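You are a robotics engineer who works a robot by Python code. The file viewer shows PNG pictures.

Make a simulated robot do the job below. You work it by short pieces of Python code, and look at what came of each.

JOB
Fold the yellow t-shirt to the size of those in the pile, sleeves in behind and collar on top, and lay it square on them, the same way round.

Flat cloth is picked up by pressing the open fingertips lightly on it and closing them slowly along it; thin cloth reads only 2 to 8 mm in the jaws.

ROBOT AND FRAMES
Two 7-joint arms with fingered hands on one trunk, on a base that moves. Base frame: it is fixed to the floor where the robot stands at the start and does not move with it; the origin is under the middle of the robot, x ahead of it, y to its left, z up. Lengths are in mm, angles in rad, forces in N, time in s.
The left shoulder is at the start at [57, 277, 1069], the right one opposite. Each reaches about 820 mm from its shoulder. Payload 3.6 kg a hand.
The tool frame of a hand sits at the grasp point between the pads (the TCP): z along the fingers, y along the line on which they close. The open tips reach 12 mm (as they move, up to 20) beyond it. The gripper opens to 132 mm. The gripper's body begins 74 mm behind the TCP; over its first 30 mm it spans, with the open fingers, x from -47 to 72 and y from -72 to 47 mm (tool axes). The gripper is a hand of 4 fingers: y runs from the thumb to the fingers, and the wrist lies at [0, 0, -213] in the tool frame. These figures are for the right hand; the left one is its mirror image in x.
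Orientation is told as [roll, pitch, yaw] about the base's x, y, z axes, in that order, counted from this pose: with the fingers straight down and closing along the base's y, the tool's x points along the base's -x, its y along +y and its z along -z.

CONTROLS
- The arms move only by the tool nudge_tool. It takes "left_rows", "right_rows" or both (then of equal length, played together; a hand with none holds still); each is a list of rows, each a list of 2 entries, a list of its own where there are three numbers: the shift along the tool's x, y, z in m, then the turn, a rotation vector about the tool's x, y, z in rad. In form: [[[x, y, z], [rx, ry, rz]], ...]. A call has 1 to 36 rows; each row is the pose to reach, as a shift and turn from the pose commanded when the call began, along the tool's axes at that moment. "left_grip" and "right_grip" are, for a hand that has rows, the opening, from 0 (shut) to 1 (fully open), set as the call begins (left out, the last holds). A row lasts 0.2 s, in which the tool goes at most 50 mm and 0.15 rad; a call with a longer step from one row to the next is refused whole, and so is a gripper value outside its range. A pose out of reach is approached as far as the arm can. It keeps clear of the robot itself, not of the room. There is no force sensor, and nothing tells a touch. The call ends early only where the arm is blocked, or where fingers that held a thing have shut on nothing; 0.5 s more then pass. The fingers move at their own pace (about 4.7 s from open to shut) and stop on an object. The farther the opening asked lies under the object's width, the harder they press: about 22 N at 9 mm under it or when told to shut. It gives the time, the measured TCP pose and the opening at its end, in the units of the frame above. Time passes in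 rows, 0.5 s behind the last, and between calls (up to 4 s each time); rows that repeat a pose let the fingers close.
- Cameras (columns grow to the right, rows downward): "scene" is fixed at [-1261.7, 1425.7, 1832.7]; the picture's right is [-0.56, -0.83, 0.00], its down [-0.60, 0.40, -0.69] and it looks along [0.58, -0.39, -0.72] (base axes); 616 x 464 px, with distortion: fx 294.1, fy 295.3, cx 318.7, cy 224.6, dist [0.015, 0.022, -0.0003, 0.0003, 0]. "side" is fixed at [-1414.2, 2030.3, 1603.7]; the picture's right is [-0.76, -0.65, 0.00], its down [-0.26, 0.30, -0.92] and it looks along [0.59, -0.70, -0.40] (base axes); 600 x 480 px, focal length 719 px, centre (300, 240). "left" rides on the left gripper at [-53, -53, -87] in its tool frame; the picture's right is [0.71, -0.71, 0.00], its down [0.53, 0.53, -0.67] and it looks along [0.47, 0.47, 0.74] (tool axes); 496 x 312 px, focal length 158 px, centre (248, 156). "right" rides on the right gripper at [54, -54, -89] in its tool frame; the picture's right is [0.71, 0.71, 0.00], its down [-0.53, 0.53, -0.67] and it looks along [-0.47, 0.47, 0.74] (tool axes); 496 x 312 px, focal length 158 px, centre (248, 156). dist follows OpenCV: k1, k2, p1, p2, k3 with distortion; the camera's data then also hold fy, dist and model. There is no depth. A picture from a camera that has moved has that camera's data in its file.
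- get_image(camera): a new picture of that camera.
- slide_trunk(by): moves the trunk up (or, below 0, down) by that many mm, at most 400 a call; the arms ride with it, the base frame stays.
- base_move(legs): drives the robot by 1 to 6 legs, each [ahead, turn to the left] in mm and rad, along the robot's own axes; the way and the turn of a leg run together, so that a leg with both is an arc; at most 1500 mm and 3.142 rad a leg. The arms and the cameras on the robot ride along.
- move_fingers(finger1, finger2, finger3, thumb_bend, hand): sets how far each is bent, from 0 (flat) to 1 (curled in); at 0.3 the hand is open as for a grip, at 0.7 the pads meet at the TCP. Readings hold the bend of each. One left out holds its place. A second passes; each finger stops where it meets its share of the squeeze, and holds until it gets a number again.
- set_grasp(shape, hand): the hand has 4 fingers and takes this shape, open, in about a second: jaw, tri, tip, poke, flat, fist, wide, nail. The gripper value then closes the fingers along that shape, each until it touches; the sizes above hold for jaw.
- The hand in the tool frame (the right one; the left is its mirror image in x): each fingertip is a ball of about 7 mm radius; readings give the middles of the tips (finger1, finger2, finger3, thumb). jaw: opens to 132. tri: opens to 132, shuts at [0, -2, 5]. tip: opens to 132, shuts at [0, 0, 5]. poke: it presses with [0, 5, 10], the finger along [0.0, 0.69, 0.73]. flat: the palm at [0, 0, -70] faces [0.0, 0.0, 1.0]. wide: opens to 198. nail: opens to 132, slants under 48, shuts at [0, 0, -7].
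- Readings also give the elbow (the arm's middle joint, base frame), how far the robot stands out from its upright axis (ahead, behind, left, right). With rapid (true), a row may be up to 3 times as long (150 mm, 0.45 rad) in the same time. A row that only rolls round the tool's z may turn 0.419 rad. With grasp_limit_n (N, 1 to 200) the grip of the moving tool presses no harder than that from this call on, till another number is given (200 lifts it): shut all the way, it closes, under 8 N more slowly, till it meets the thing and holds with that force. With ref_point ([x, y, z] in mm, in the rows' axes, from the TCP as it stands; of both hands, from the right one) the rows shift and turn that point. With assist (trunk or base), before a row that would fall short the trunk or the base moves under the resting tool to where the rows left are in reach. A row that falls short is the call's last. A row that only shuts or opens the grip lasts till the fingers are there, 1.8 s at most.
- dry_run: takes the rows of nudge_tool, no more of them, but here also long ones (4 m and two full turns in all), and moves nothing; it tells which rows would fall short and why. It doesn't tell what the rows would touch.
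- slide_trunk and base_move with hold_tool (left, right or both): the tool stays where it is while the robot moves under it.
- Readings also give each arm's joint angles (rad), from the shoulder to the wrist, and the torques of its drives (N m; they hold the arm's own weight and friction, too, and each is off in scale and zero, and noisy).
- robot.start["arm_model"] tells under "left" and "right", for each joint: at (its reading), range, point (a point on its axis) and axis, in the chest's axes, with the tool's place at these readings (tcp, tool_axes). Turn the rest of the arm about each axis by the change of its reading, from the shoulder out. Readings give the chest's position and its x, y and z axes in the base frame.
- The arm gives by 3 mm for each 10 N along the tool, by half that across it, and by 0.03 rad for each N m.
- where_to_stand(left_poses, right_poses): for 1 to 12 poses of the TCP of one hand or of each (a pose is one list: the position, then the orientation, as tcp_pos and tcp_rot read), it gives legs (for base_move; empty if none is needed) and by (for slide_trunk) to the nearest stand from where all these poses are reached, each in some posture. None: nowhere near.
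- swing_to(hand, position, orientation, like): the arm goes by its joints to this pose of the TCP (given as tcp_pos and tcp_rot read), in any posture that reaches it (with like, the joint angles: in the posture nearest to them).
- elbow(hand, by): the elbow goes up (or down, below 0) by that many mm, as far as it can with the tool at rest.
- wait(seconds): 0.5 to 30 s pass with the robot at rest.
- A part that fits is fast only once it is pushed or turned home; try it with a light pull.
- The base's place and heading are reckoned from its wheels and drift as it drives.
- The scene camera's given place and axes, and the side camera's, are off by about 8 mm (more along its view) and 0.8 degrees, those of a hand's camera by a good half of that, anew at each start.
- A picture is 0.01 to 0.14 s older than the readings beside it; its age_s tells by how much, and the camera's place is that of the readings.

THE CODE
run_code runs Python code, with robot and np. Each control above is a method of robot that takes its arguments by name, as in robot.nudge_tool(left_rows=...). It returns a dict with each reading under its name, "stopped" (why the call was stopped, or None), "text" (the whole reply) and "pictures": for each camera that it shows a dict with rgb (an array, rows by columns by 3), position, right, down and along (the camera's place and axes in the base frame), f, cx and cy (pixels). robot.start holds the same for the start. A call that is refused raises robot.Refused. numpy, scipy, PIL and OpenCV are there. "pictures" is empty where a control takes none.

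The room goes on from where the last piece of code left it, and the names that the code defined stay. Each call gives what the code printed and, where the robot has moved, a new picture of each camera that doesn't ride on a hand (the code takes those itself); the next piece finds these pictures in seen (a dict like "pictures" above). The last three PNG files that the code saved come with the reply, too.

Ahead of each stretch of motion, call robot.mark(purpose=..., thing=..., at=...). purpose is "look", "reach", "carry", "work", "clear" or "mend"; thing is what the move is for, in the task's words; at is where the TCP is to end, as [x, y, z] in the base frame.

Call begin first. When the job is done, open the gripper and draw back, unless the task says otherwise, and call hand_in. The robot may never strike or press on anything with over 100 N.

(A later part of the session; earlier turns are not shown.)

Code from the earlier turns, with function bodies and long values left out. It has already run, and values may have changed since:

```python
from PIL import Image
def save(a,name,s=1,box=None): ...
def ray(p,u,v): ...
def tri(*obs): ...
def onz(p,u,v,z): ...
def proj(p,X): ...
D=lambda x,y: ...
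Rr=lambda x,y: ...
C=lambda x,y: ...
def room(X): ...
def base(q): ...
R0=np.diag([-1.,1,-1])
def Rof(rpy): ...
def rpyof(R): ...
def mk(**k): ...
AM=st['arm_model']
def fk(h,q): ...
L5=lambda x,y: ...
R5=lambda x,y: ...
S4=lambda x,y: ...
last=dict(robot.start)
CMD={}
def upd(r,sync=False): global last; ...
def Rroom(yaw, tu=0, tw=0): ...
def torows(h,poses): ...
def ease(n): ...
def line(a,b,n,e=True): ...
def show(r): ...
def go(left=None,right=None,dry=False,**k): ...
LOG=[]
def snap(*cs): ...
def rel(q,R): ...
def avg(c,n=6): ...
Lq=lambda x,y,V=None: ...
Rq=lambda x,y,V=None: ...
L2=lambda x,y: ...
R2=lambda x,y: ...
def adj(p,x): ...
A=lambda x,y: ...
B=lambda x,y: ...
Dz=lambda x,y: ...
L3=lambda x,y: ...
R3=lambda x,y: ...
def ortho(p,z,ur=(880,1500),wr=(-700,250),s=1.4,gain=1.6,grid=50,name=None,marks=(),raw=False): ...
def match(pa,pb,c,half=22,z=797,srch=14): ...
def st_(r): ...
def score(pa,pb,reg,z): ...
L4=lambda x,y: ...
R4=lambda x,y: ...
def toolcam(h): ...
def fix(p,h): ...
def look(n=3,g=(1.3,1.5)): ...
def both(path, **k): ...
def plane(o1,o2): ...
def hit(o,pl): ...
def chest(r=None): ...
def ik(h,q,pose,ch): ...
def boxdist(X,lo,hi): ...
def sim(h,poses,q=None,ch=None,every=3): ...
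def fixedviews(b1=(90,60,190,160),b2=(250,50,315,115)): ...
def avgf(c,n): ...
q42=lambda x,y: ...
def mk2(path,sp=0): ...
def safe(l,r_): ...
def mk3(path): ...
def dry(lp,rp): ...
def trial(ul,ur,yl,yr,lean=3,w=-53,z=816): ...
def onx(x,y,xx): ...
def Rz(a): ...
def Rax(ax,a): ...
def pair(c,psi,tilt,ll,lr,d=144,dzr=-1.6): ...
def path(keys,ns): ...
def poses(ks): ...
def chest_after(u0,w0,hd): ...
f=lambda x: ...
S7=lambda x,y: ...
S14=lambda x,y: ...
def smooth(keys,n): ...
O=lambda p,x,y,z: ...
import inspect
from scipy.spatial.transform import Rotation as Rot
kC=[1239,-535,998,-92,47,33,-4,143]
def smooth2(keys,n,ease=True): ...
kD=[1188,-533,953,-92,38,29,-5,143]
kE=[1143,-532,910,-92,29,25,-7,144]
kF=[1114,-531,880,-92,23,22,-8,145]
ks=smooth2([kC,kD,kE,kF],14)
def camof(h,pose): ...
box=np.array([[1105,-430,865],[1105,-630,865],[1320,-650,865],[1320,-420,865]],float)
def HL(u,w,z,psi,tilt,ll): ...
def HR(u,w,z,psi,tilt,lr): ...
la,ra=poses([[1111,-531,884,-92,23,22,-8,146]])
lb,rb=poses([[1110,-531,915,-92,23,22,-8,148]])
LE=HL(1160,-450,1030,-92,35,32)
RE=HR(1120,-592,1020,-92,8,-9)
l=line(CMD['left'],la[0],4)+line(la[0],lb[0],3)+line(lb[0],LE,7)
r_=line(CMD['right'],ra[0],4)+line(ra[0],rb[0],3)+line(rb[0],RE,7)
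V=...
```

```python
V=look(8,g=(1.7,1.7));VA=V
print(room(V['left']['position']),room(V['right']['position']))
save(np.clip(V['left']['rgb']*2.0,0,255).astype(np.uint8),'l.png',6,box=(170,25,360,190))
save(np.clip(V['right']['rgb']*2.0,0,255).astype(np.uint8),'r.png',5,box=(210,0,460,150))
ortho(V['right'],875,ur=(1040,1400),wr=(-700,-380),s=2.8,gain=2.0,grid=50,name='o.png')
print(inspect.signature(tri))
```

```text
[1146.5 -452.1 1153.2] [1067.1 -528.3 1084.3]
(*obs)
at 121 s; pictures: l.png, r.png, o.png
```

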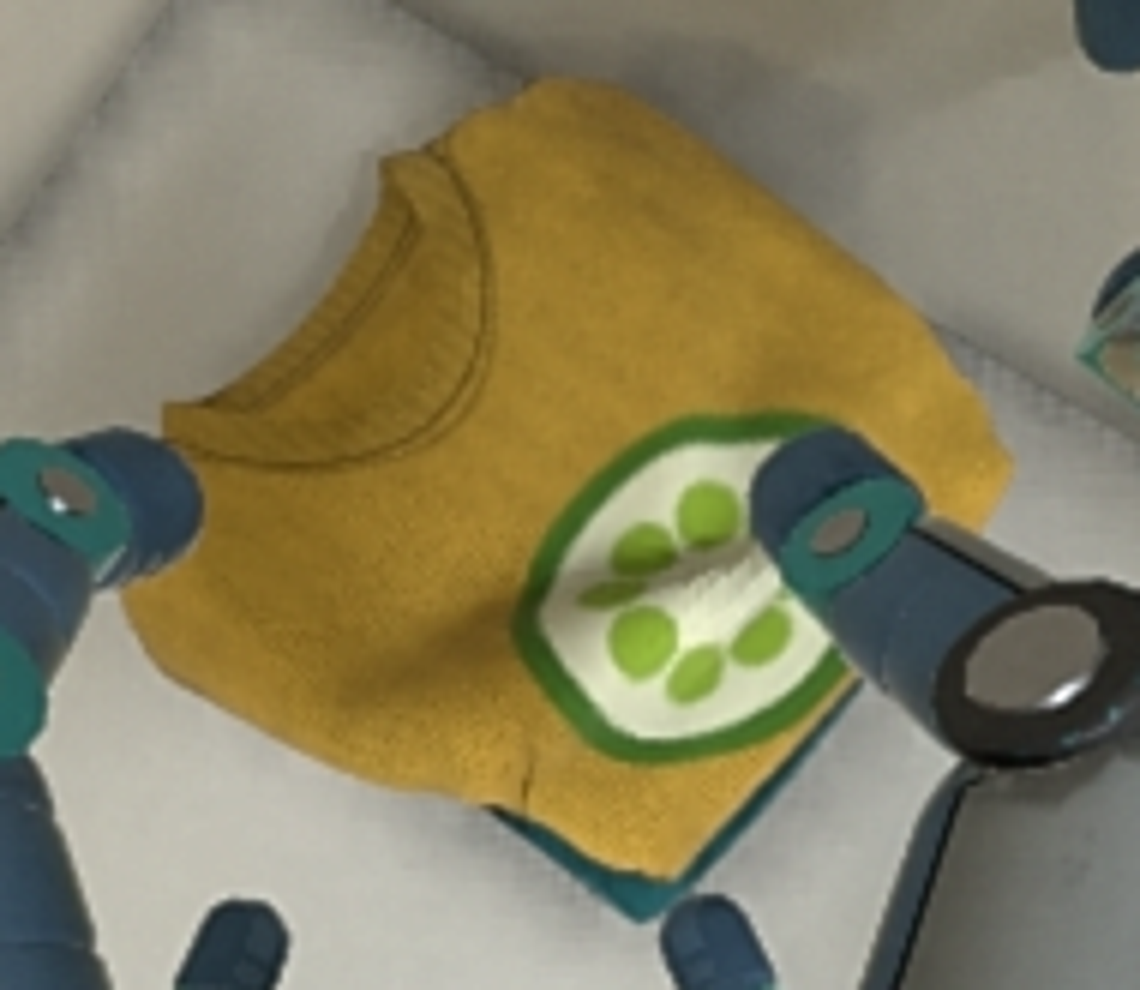

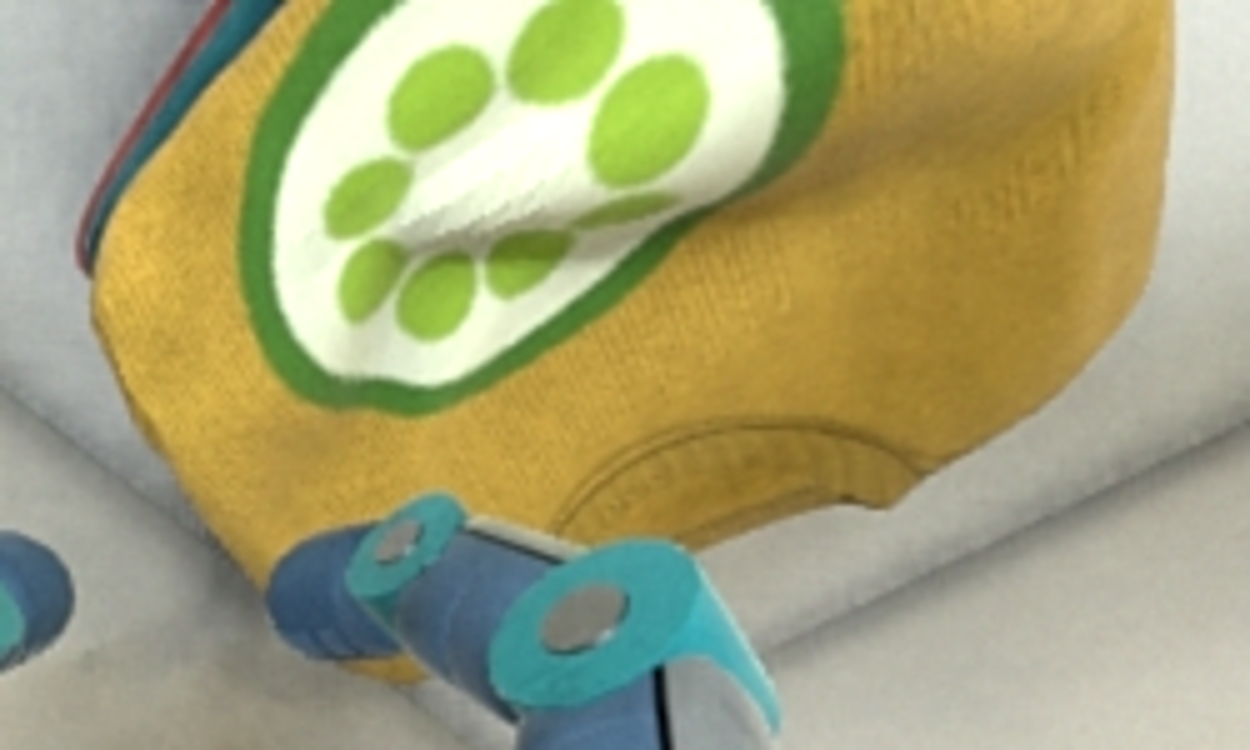

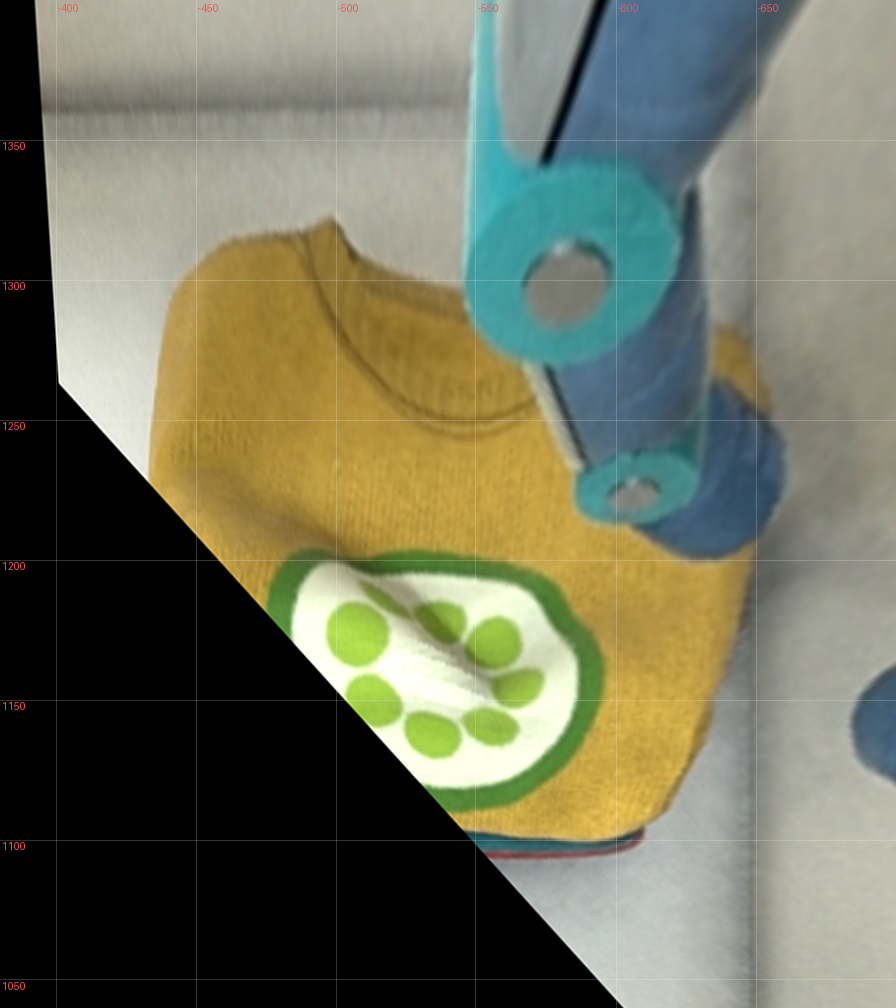

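```python
def T2(pl,pr,VV=None):
    VV=VV or V
    A=[];b=[];rays=[]
    for p,(x,y) in ((VV['left'],pl),(VV['right'],pr)):
        o=np.array(p['position']);d=onz(p,x,y,800)-o;d/=np.linalg.norm(d);M=np.eye(3)-np.outer(d,d);A.append(M);b.append(M@o);rays.append((o,M))
    X=np.linalg.solve(sum(A),sum(b));return room(X).round(1),round(float(np.linalg.norm(rays[0][1]@(X-rays[0][0])))*2,1)
Lz=lambda x,y:(170+x/6,25+y/6);Rz_=lambda x,y:(210+x/5,y/5)
for n,a,b in (('A',(643,643),(648,120)),('B',(697,675),(567,45)),('C',(763,637),(441,98)),('D',(708,513),(437,296)),('E',(643,548),(525,264)),('F',(615,594),(630,210)),('tipL',(166,404),(890,508)),('innerL',(205,404),(845,500))):
    print(n,T2(Lz(*a),Rz_(*b)))
ps=robot.get_image(camera='side')['pictures']['side']
a=np.mean([robot.get_image(camera='side')['pictures']['side']['rgb'] for _ in range(6)],0)
save(np.clip(a*1.9,0,255).astype(np.uint8),'side.png',16,box=(125,80,175,120))
# overlay with the bare pile (from the picture before laying)
Vp=LOG[-5] if False else None
for i,v in enumerate(LOG[-8:]):print(i-8,room(v['left']['position']))
```

```text
A (array([1161. , -508.7,  897.7]), 1.2)
B (array([1144.4, -512.5,  885.4]), 2.0)
C (array([1135.3, -532.8,  880.6]), 2.1)
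D (array([1168.1, -555.1,  877.3]), 1.3)
E (array([1178.3, -537.3,  875.1]), 1.8)
F (array([1175.4, -516.9,  893.2]), 1.6)
tipL (array([1334.5, -496.1,  864.5]), 1.0)
innerL (array([1326.6, -504.1,  859.1]), 1.3)
-8 [1101.4 -317.8 1226.7]
-7 [1102.  -318.2 1226.7]
-6 [1277.5 -453.  1203.2]
-5 [1277.1 -453.1 1203.1]
-4 [1203.3 -463.  1115.5]
-3 [1128.2 -479.6 1002.1]
-2 [1146.5 -452.1 1153.2]
-1 [1146.5 -452.1 1153.2]
at 121 s; pictures: side.png
```

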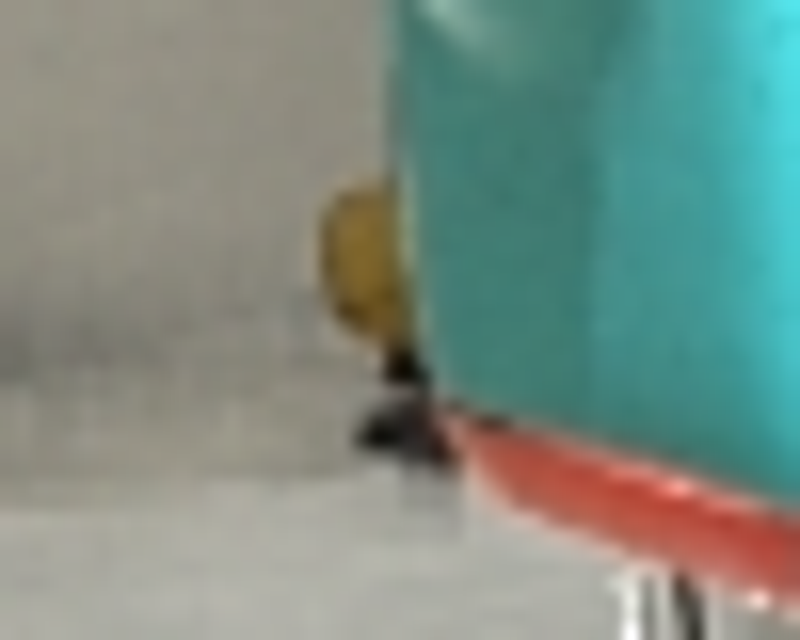

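```python
print(len(LOG))
for i,v in enumerate(LOG):print(i,{h:room(v[h]['position']).round().tolist() for h in v})
import os
print(sorted([(round(os.path.getmtime(f))%100000,f) for f in os.listdir('.') if f.endswith('.png')]))
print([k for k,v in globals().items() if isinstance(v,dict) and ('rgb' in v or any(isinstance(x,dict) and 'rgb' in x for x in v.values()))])
```

```text
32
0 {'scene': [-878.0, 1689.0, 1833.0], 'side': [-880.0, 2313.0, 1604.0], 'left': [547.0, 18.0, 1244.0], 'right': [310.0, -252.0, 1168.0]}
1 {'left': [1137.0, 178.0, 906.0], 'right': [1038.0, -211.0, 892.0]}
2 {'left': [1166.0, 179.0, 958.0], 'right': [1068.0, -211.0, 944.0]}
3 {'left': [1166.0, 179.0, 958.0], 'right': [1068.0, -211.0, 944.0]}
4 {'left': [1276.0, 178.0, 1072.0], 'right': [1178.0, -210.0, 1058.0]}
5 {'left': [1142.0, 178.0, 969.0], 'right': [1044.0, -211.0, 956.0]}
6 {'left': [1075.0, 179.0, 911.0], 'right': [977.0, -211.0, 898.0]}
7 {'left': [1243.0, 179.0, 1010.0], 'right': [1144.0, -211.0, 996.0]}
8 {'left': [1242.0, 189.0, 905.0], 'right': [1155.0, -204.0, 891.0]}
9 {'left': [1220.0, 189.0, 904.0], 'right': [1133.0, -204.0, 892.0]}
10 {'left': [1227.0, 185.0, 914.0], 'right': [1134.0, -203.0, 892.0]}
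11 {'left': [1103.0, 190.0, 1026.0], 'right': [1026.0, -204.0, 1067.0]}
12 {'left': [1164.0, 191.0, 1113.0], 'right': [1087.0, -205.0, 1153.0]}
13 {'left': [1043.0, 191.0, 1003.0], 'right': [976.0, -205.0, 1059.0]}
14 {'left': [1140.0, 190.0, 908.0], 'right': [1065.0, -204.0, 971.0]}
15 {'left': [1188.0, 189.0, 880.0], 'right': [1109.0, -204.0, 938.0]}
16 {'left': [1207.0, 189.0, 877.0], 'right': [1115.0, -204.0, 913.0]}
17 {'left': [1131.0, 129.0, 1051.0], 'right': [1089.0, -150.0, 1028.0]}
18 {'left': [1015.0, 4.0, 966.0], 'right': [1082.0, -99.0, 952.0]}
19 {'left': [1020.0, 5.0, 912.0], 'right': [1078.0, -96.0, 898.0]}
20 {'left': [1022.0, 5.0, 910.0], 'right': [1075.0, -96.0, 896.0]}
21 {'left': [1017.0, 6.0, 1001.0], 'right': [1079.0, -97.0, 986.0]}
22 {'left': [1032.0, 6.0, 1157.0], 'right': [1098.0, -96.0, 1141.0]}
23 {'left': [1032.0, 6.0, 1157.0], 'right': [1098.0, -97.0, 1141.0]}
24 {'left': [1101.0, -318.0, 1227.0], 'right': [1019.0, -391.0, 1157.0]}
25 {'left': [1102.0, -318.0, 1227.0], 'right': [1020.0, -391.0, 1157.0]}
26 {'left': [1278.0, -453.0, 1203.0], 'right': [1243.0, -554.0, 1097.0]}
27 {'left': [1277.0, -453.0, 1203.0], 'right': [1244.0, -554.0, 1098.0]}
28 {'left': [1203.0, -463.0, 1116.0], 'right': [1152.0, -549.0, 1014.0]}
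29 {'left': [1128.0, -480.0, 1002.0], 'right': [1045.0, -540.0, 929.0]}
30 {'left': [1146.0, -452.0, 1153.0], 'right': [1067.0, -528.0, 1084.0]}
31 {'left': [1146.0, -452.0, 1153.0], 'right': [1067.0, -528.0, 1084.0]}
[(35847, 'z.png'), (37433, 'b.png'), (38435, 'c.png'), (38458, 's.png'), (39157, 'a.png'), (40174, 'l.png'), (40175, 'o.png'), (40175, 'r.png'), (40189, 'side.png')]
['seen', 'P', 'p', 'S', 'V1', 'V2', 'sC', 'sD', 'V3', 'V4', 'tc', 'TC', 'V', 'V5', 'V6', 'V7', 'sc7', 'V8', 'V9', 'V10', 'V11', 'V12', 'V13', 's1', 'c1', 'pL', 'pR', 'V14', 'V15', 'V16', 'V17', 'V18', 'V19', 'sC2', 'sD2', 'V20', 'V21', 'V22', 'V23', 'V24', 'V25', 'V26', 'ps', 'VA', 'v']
at 121 s; pictures: none, as the robot has not moved
```

```python
a=ortho(LOG[0]['side'],800,ur=(880,1450),wr=(-420,260),s=1.3,gain=1.3,grid=50)
a.save('a.png')
b1=ortho(LOG[17]['left'],808,ur=(880,1450),wr=(-420,260),s=1.0,gain=1.3,grid=50);b2=ortho(LOG[17]['right'],808,ur=(880,1450),wr=(-420,260),s=1.0,gain=1.3,grid=50)
im=Image.new('RGB',(b1.width*2,b1.height));im.paste(b1,(0,0));im.paste(b2,(b1.width,0));im.save('b.png')
ims=[np.clip(LOG[i][h]['rgb']*1.4,0,255).astype(np.uint8) for i in (4,12,16) for h in ('left','right')]
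g=np.vstack([np.hstack(ims[2*i:2*i+2]) for i in range(3)]);save(g,'c.png',1.3)
```

```text
at 121 s; pictures: a.png, b.png, c.png
```

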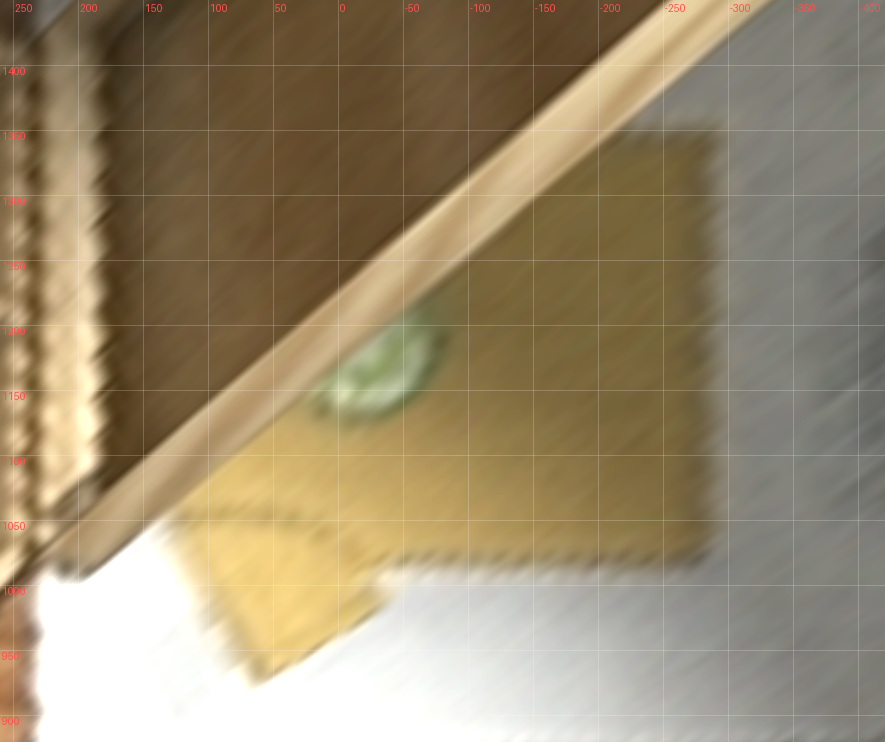

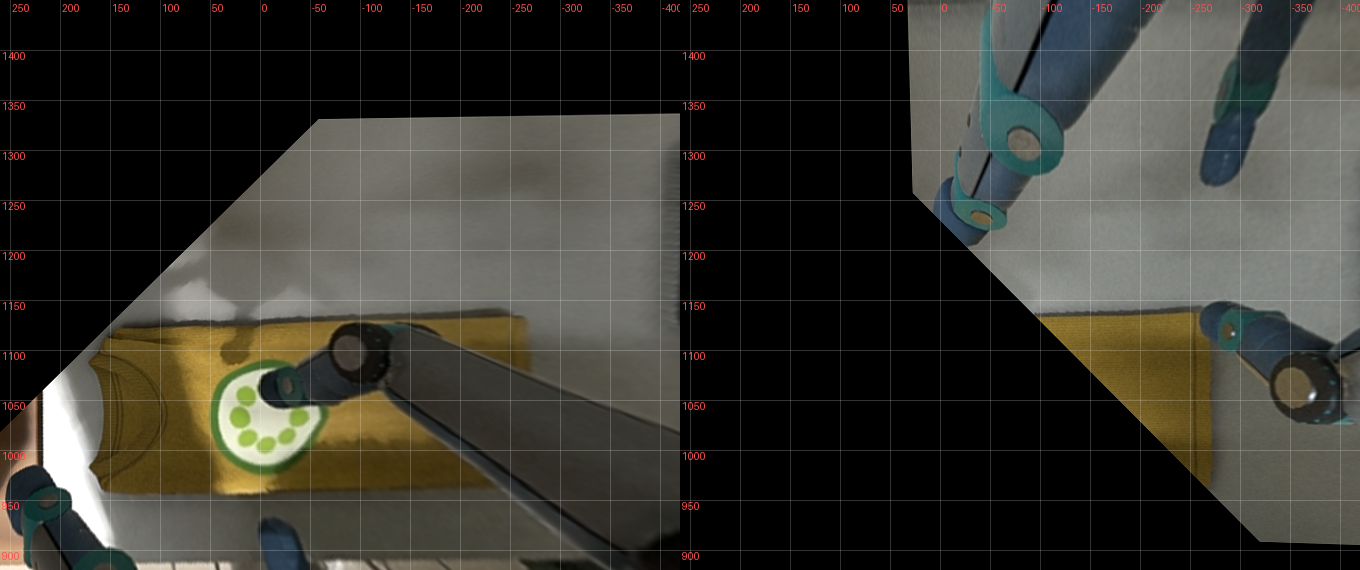

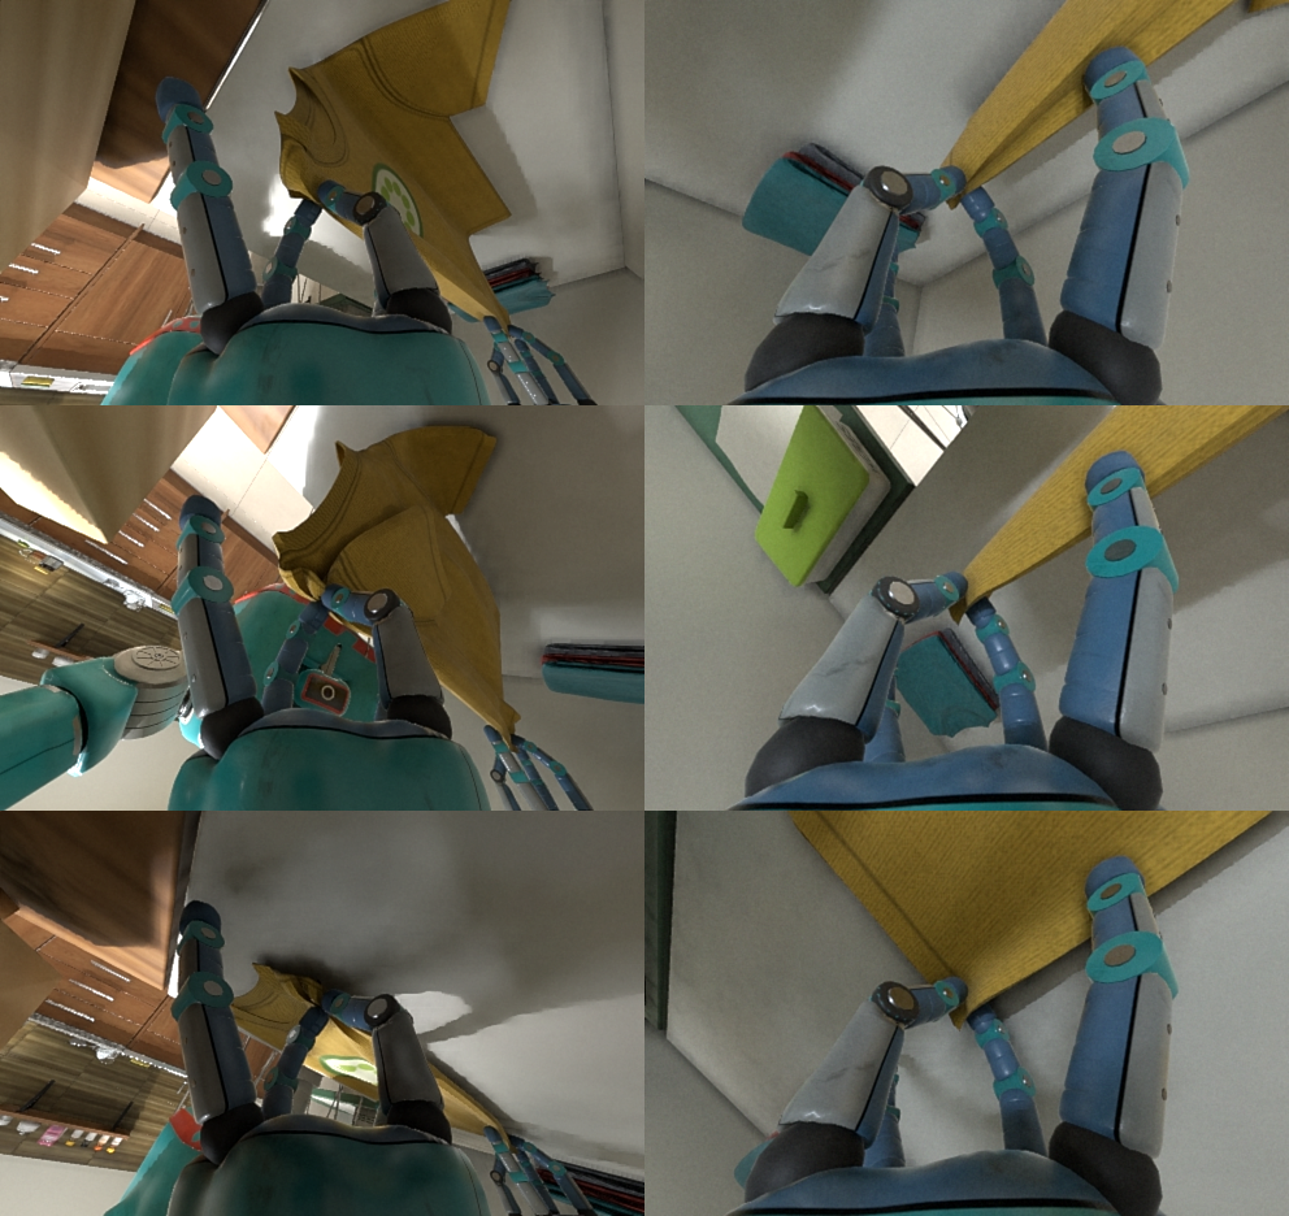

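```python
print(np.round(AM['left']['range'],2).tolist());print(np.round(AM['right']['range'],2).tolist())
ch=chest()
for h in ('left','right'):
    q=np.array(last[h+'_joint angles']);pts=room(fk(h,q)[2]@ch[1].T+ch[0]);print(h,pts.round().tolist(),np.linalg.norm(pts[3]-pts[1]).round(),np.linalg.norm(pts[5]-pts[3]).round())
print(R0)
```

```text
[[-1.15, 2.97], [-0.4, 2.57], [-2.57, 2.57], [0.03, 2.51], [-2.86, 2.86], [-2.01, 2.01], [-3.0, 3.0]]
[[-1.15, 2.97], [-0.4, 2.57], [-2.57, 2.57], [0.03, 2.51], [-2.86, 2.86], [-2.01, 2.01], [-3.0, 3.0]]
left [[823.0, 95.0, 1155.0], [868.0, 140.0, 1179.0], [942.0, 89.0, 1203.0], [1103.0, -56.0, 1248.0], [1106.0, -151.0, 1233.0], [1060.0, -334.0, 1180.0], [1086.0, -364.0, 1142.0]] 313.0 290.0
right [[633.0, -290.0, 1154.0], [624.0, -352.0, 1180.0], [673.0, -421.0, 1221.0], [810.0, -572.0, 1302.0], [906.0, -583.0, 1290.0], [1090.0, -557.0, 1230.0], [1098.0, -566.0, 1177.0]] 313.0 290.0
[[-1.  0.  0.]
 [ 0.  1.  0.]
 [ 0.  0. -1.]]
at 121 s; pictures: none, as the robot has not moved
```

```python
def sheet(idx,name,gain=1.5,s=1.35):
    ims=[np.clip(LOG[i][h]['rgb']*gain,0,255).astype(np.uint8) for i in idx for h in ('left','right')]
    g=np.vstack([np.hstack(ims[2*i:2*i+2]) for i in range(len(idx))]);save(g,name,s)
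sheet((9,10,17),'a.png');sheet((18,19,20),'b.png');sheet((21,22,24),'c.png')
```

```text
at 121 s; pictures: a.png, b.png, c.png
```

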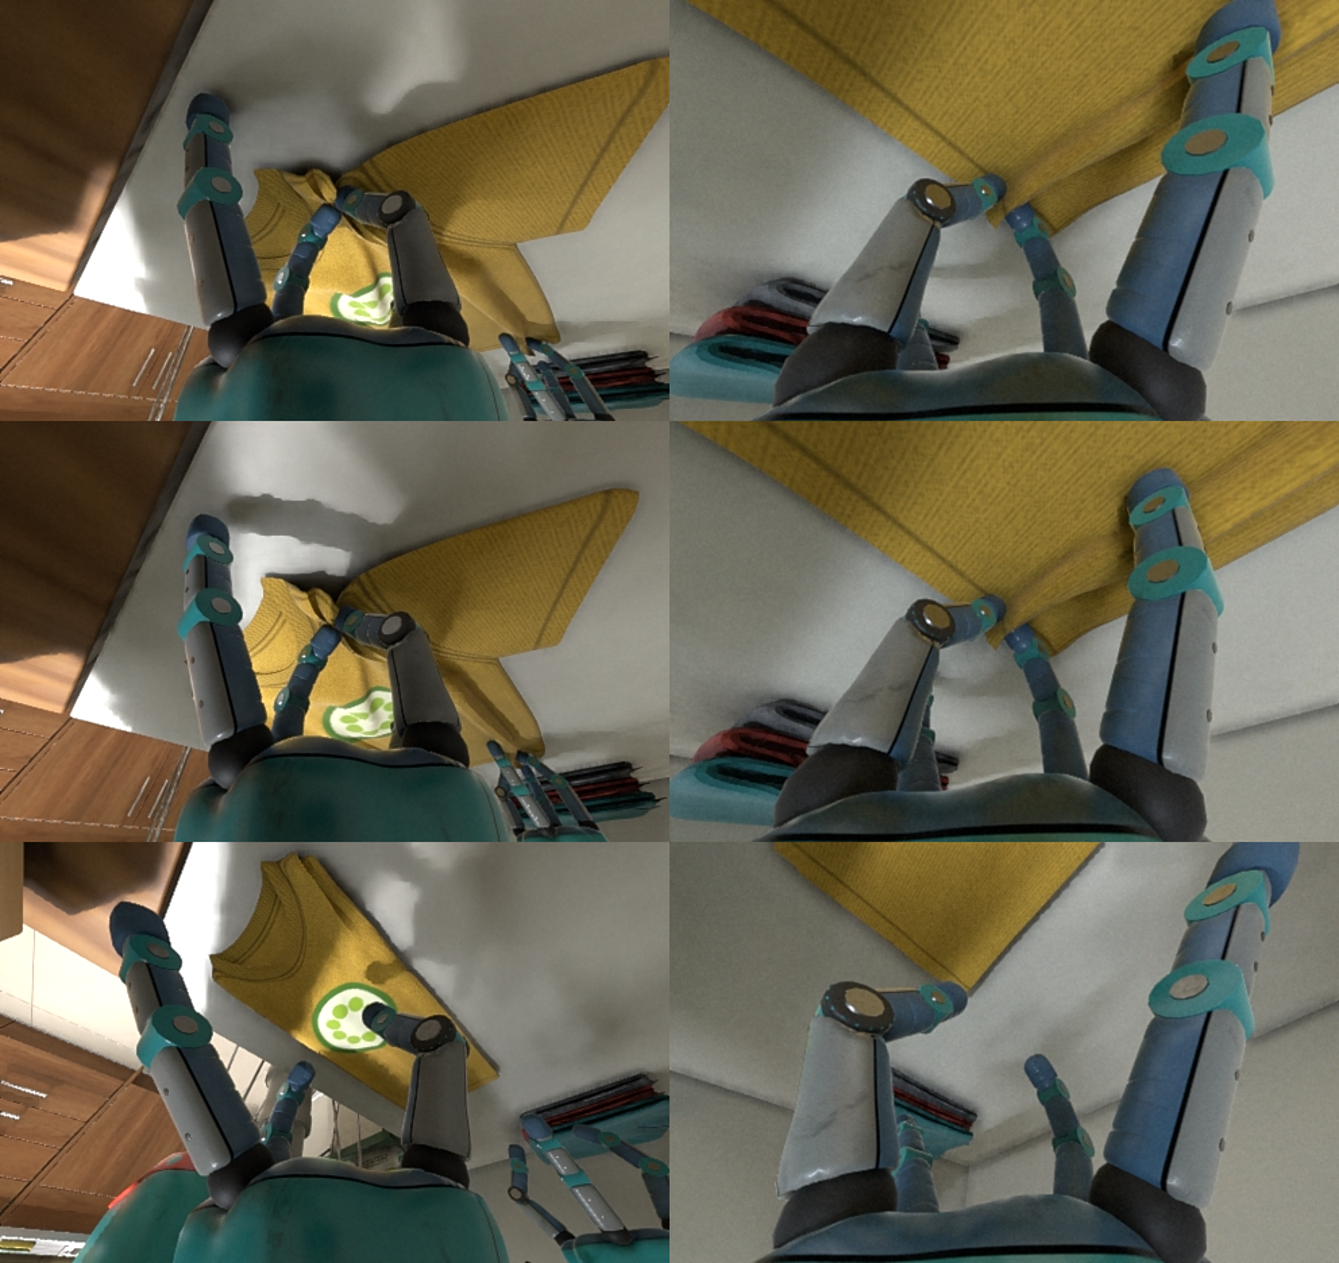

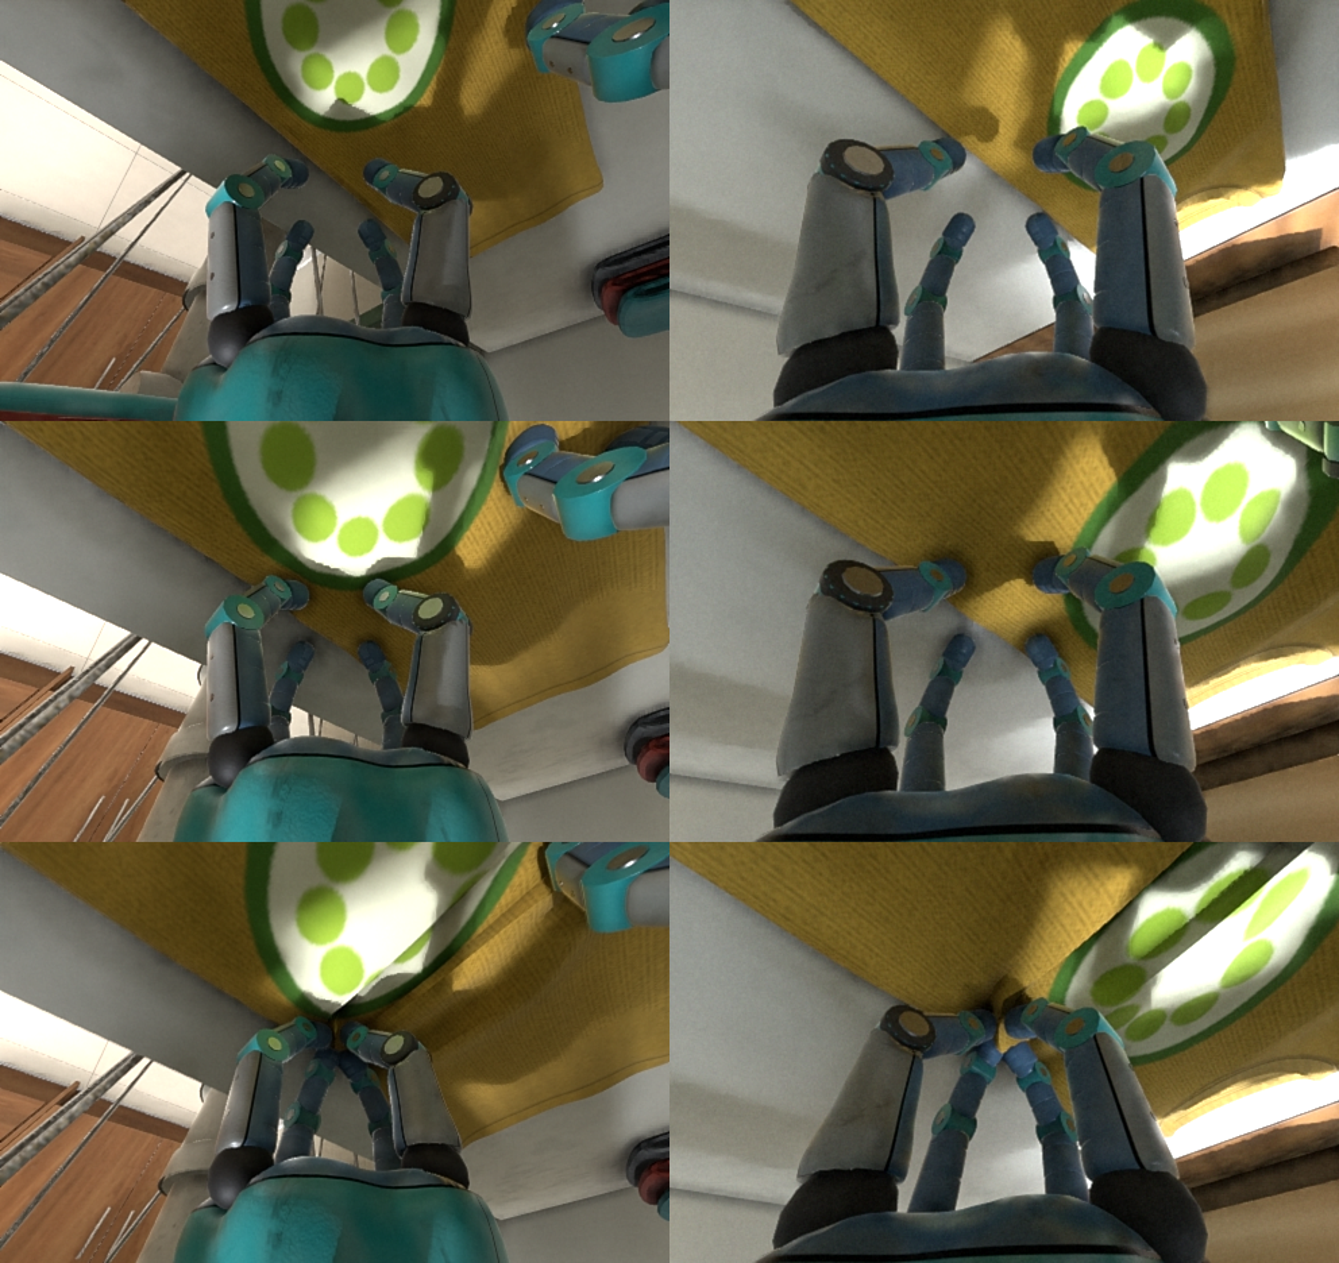

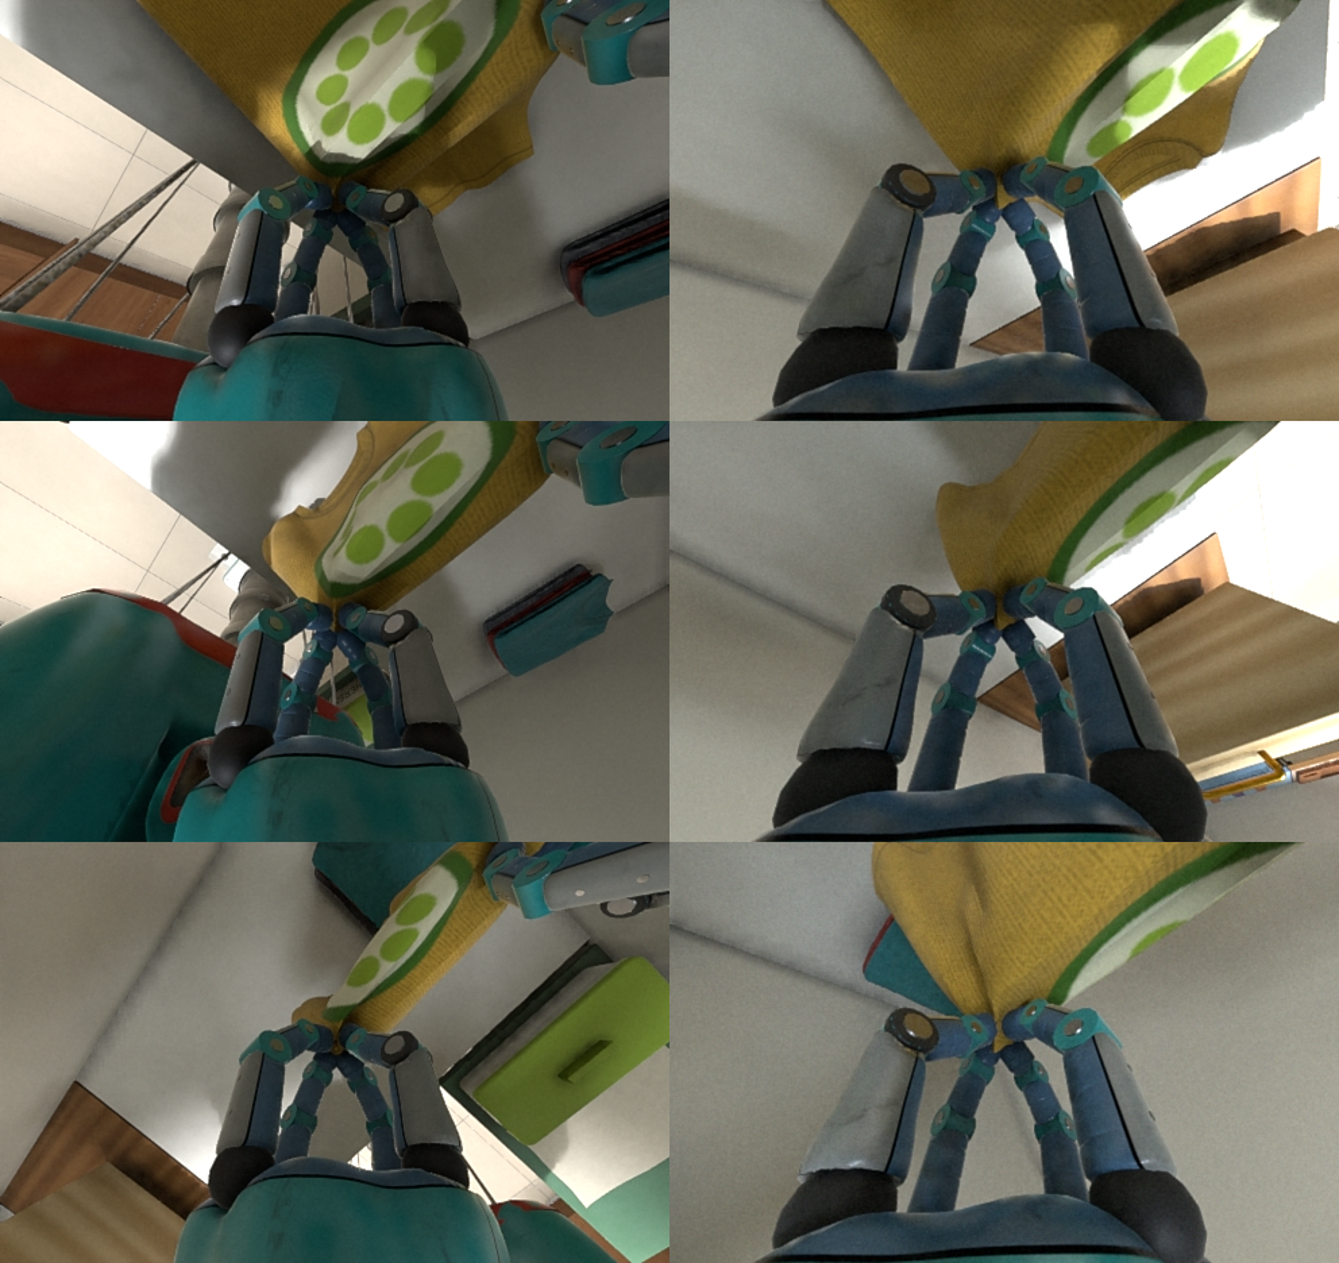

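```python
def chest_at(dth=0,dz=0,ahead=0):
    c,Rc=chest();b=np.array(list(last['robot x, y, heading'][:2])+[0.]);hd=last['robot x, y, heading'][2]
    Rt=Rot.from_euler('z',dth).as_matrix()
    return b+Rt@(c-b)+[ahead*np.cos(hd+dth),ahead*np.sin(hd+dth),dz],Rt@Rc
def shoulder(h,ch):
    q=np.array(last[h+'_joint angles']);return room(fk(h,q)[2][1]@ch[1].T+ch[0])
def minslant(h,tcp,ch,reach=580):
    S_=shoulder(h,ch);d=np.array(tcp[:2])-S_[:2];d/=np.linalg.norm(d)
    for t in range(0,80):
        wv=np.array(tcp)+213*np.r_[-d*np.sin(np.radians(t)),np.cos(np.radians(t))]
        if np.linalg.norm(wv-S_)<reach:return t,round(float(np.degrees(np.arctan2(d[1],d[0]))))
for dth in (0,0.1,0.2,0.3):
    for dz in (0,-60,-120):
        ch=chest_at(dth,dz)
        print(dth,dz,shoulder('left',ch).round(),shoulder('right',ch).round(),'L',minslant('left',[1285,-455,872],ch),minslant('left',[940,-455,815],ch),'R',minslant('right',[1270,-610,868],ch),minslant('right',[1295,-490,860],ch))
save(np.clip(LOG[28]['left']['rgb']*1.6,0,255).astype(np.uint8),'a.png',2.0)
ortho(LOG[31]['left'],888,ur=(650,1150),wr=(-720,-250),s=1.8,gain=2.0,grid=50,name='o.png')
ortho(LOG[24]['left'],888,ur=(650,1150),wr=(-720,-250),s=1.8,gain=2.0,grid=50,name='b.png')
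```

```text
0 0 [ 868.  140. 1179.] [ 624. -352. 1180.] L (58, -55) (12, -83) R (40, -22) (36, -12)
0 -60 [ 868.  140. 1119.] [ 624. -352. 1120.] L (48, -55) (8, -83) R (35, -22) (32, -12)
0 -120 [ 868.  140. 1059.] [ 624. -352. 1060.] L (44, -55) (6, -83) R (33, -22) (30, -12)
0.1 0 [ 844.  155. 1179.] [ 650. -359. 1180.] L None (17, -81) R (29, -22) (26, -11)
0.1 -60 [ 844.  155. 1119.] [ 650. -359. 1120.] L (68, -54) (13, -81) R (26, -22) (23, -11)
0.1 -120 [ 844.  155. 1059.] [ 650. -359. 1060.] L (57, -54) (11, -81) R (25, -22) (22, -11)
0.2 0 [ 819.  167. 1179.] [ 678. -364. 1180.] L None (22, -79) R (20, -23) (17, -12)
0.2 -60 [ 819.  167. 1119.] [ 678. -364. 1120.] L None (18, -79) R (18, -23) (15, -12)
0.2 -120 [ 819.  167. 1059.] [ 678. -364. 1060.] L None (16, -79) R (17, -23) (14, -12)
0.3 0 [ 792.  177. 1179.] [ 705. -365. 1180.] L None (27, -77) R (13, -23) (10, -12)
0.3 -60 [ 792.  177. 1119.] [ 705. -365. 1120.] L None (22, -77) R (11, -23) (7, -12)
0.3 -120 [ 792.  177. 1059.] [ 705. -365. 1060.] L None (20, -77) R (10, -23) (7, -12)
at 121 s; pictures: a.png, o.png, b.png
```

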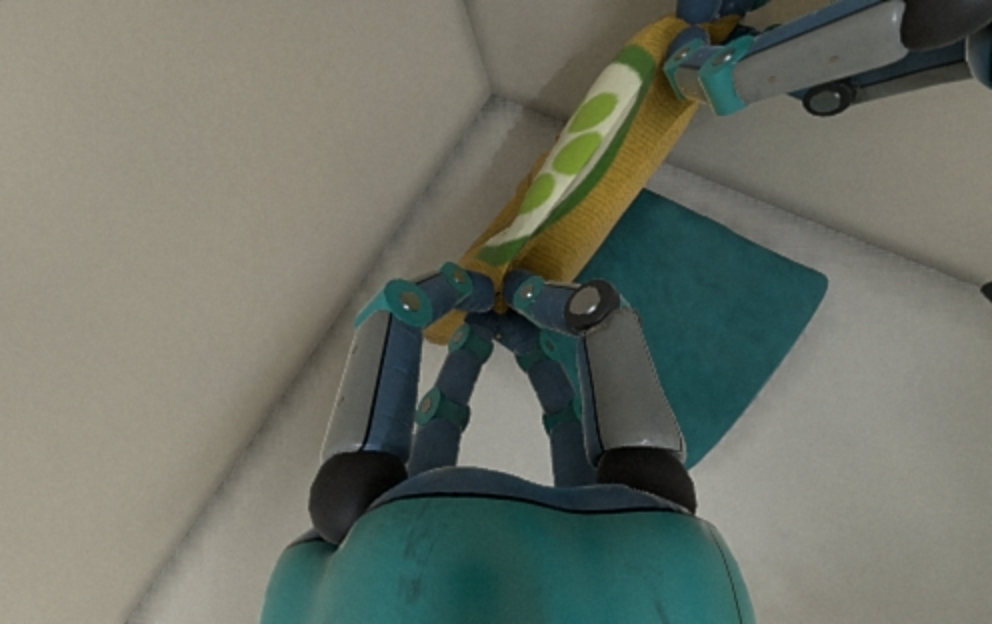

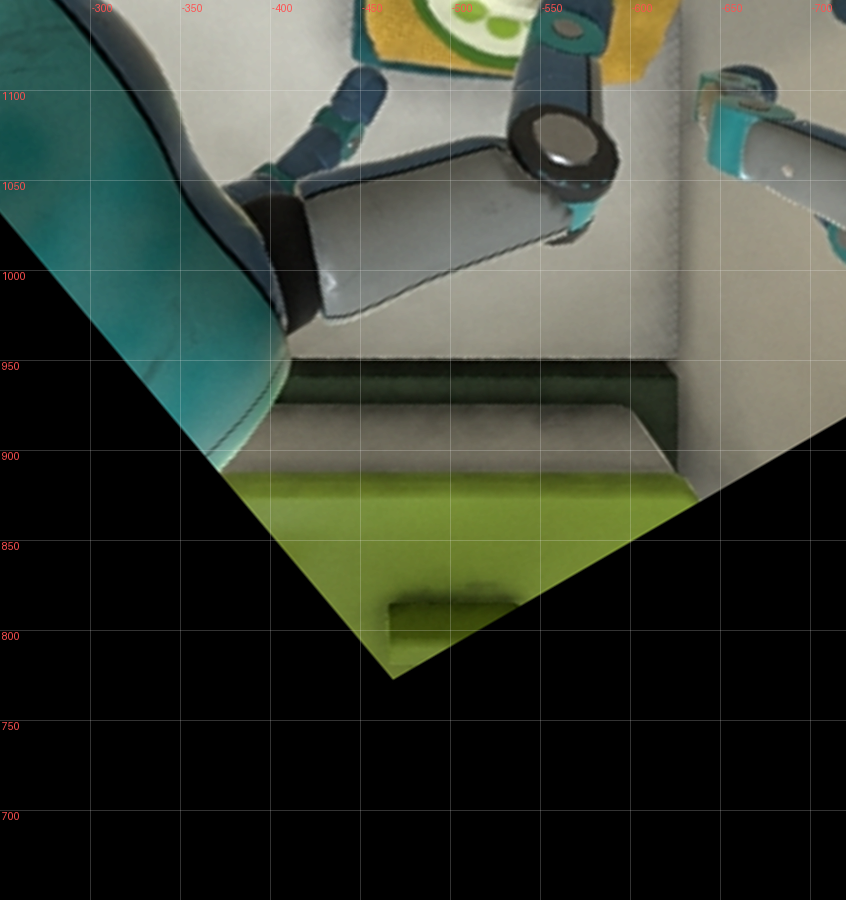

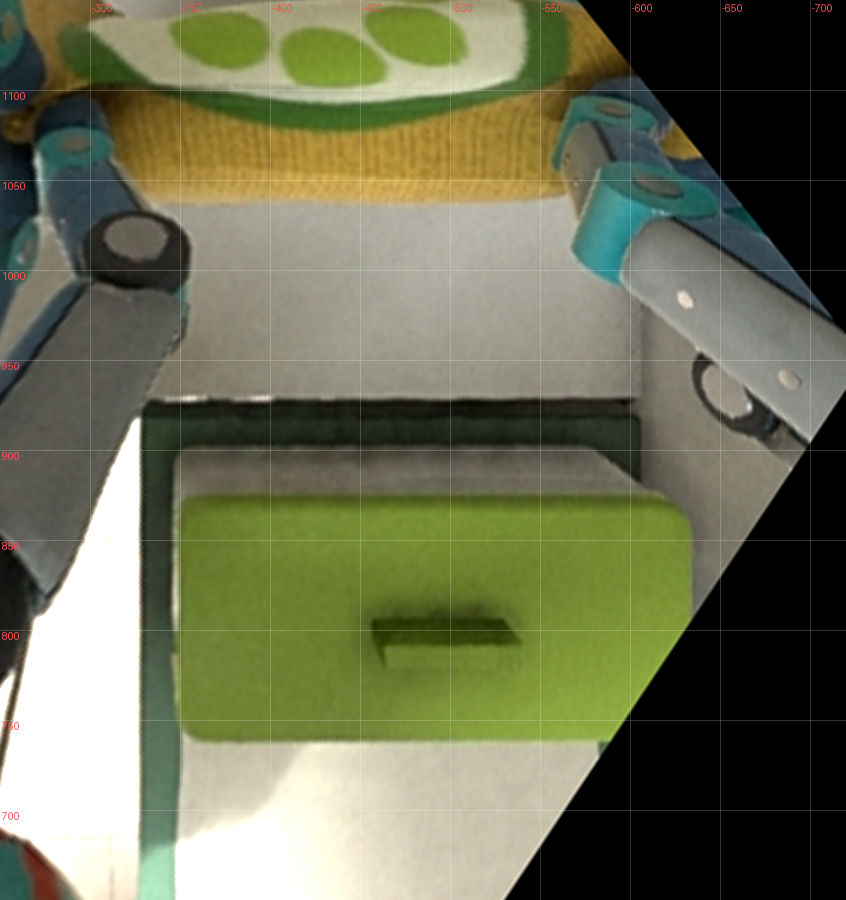

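```python
a=np.mean([robot.get_image(camera='side')['pictures']['side']['rgb'] for _ in range(4)],0)
b=np.mean([robot.get_image(camera='scene')['pictures']['scene']['rgb'] for _ in range(4)],0)
save(np.clip(a*1.3,0,255).astype(np.uint8),'a.png',6,box=(110,0,310,170));save(np.clip(b*1.3,0,255).astype(np.uint8),'b.png',8,box=(260,10,400,130))
```

```text
at 121 s; pictures: a.png, b.png
```

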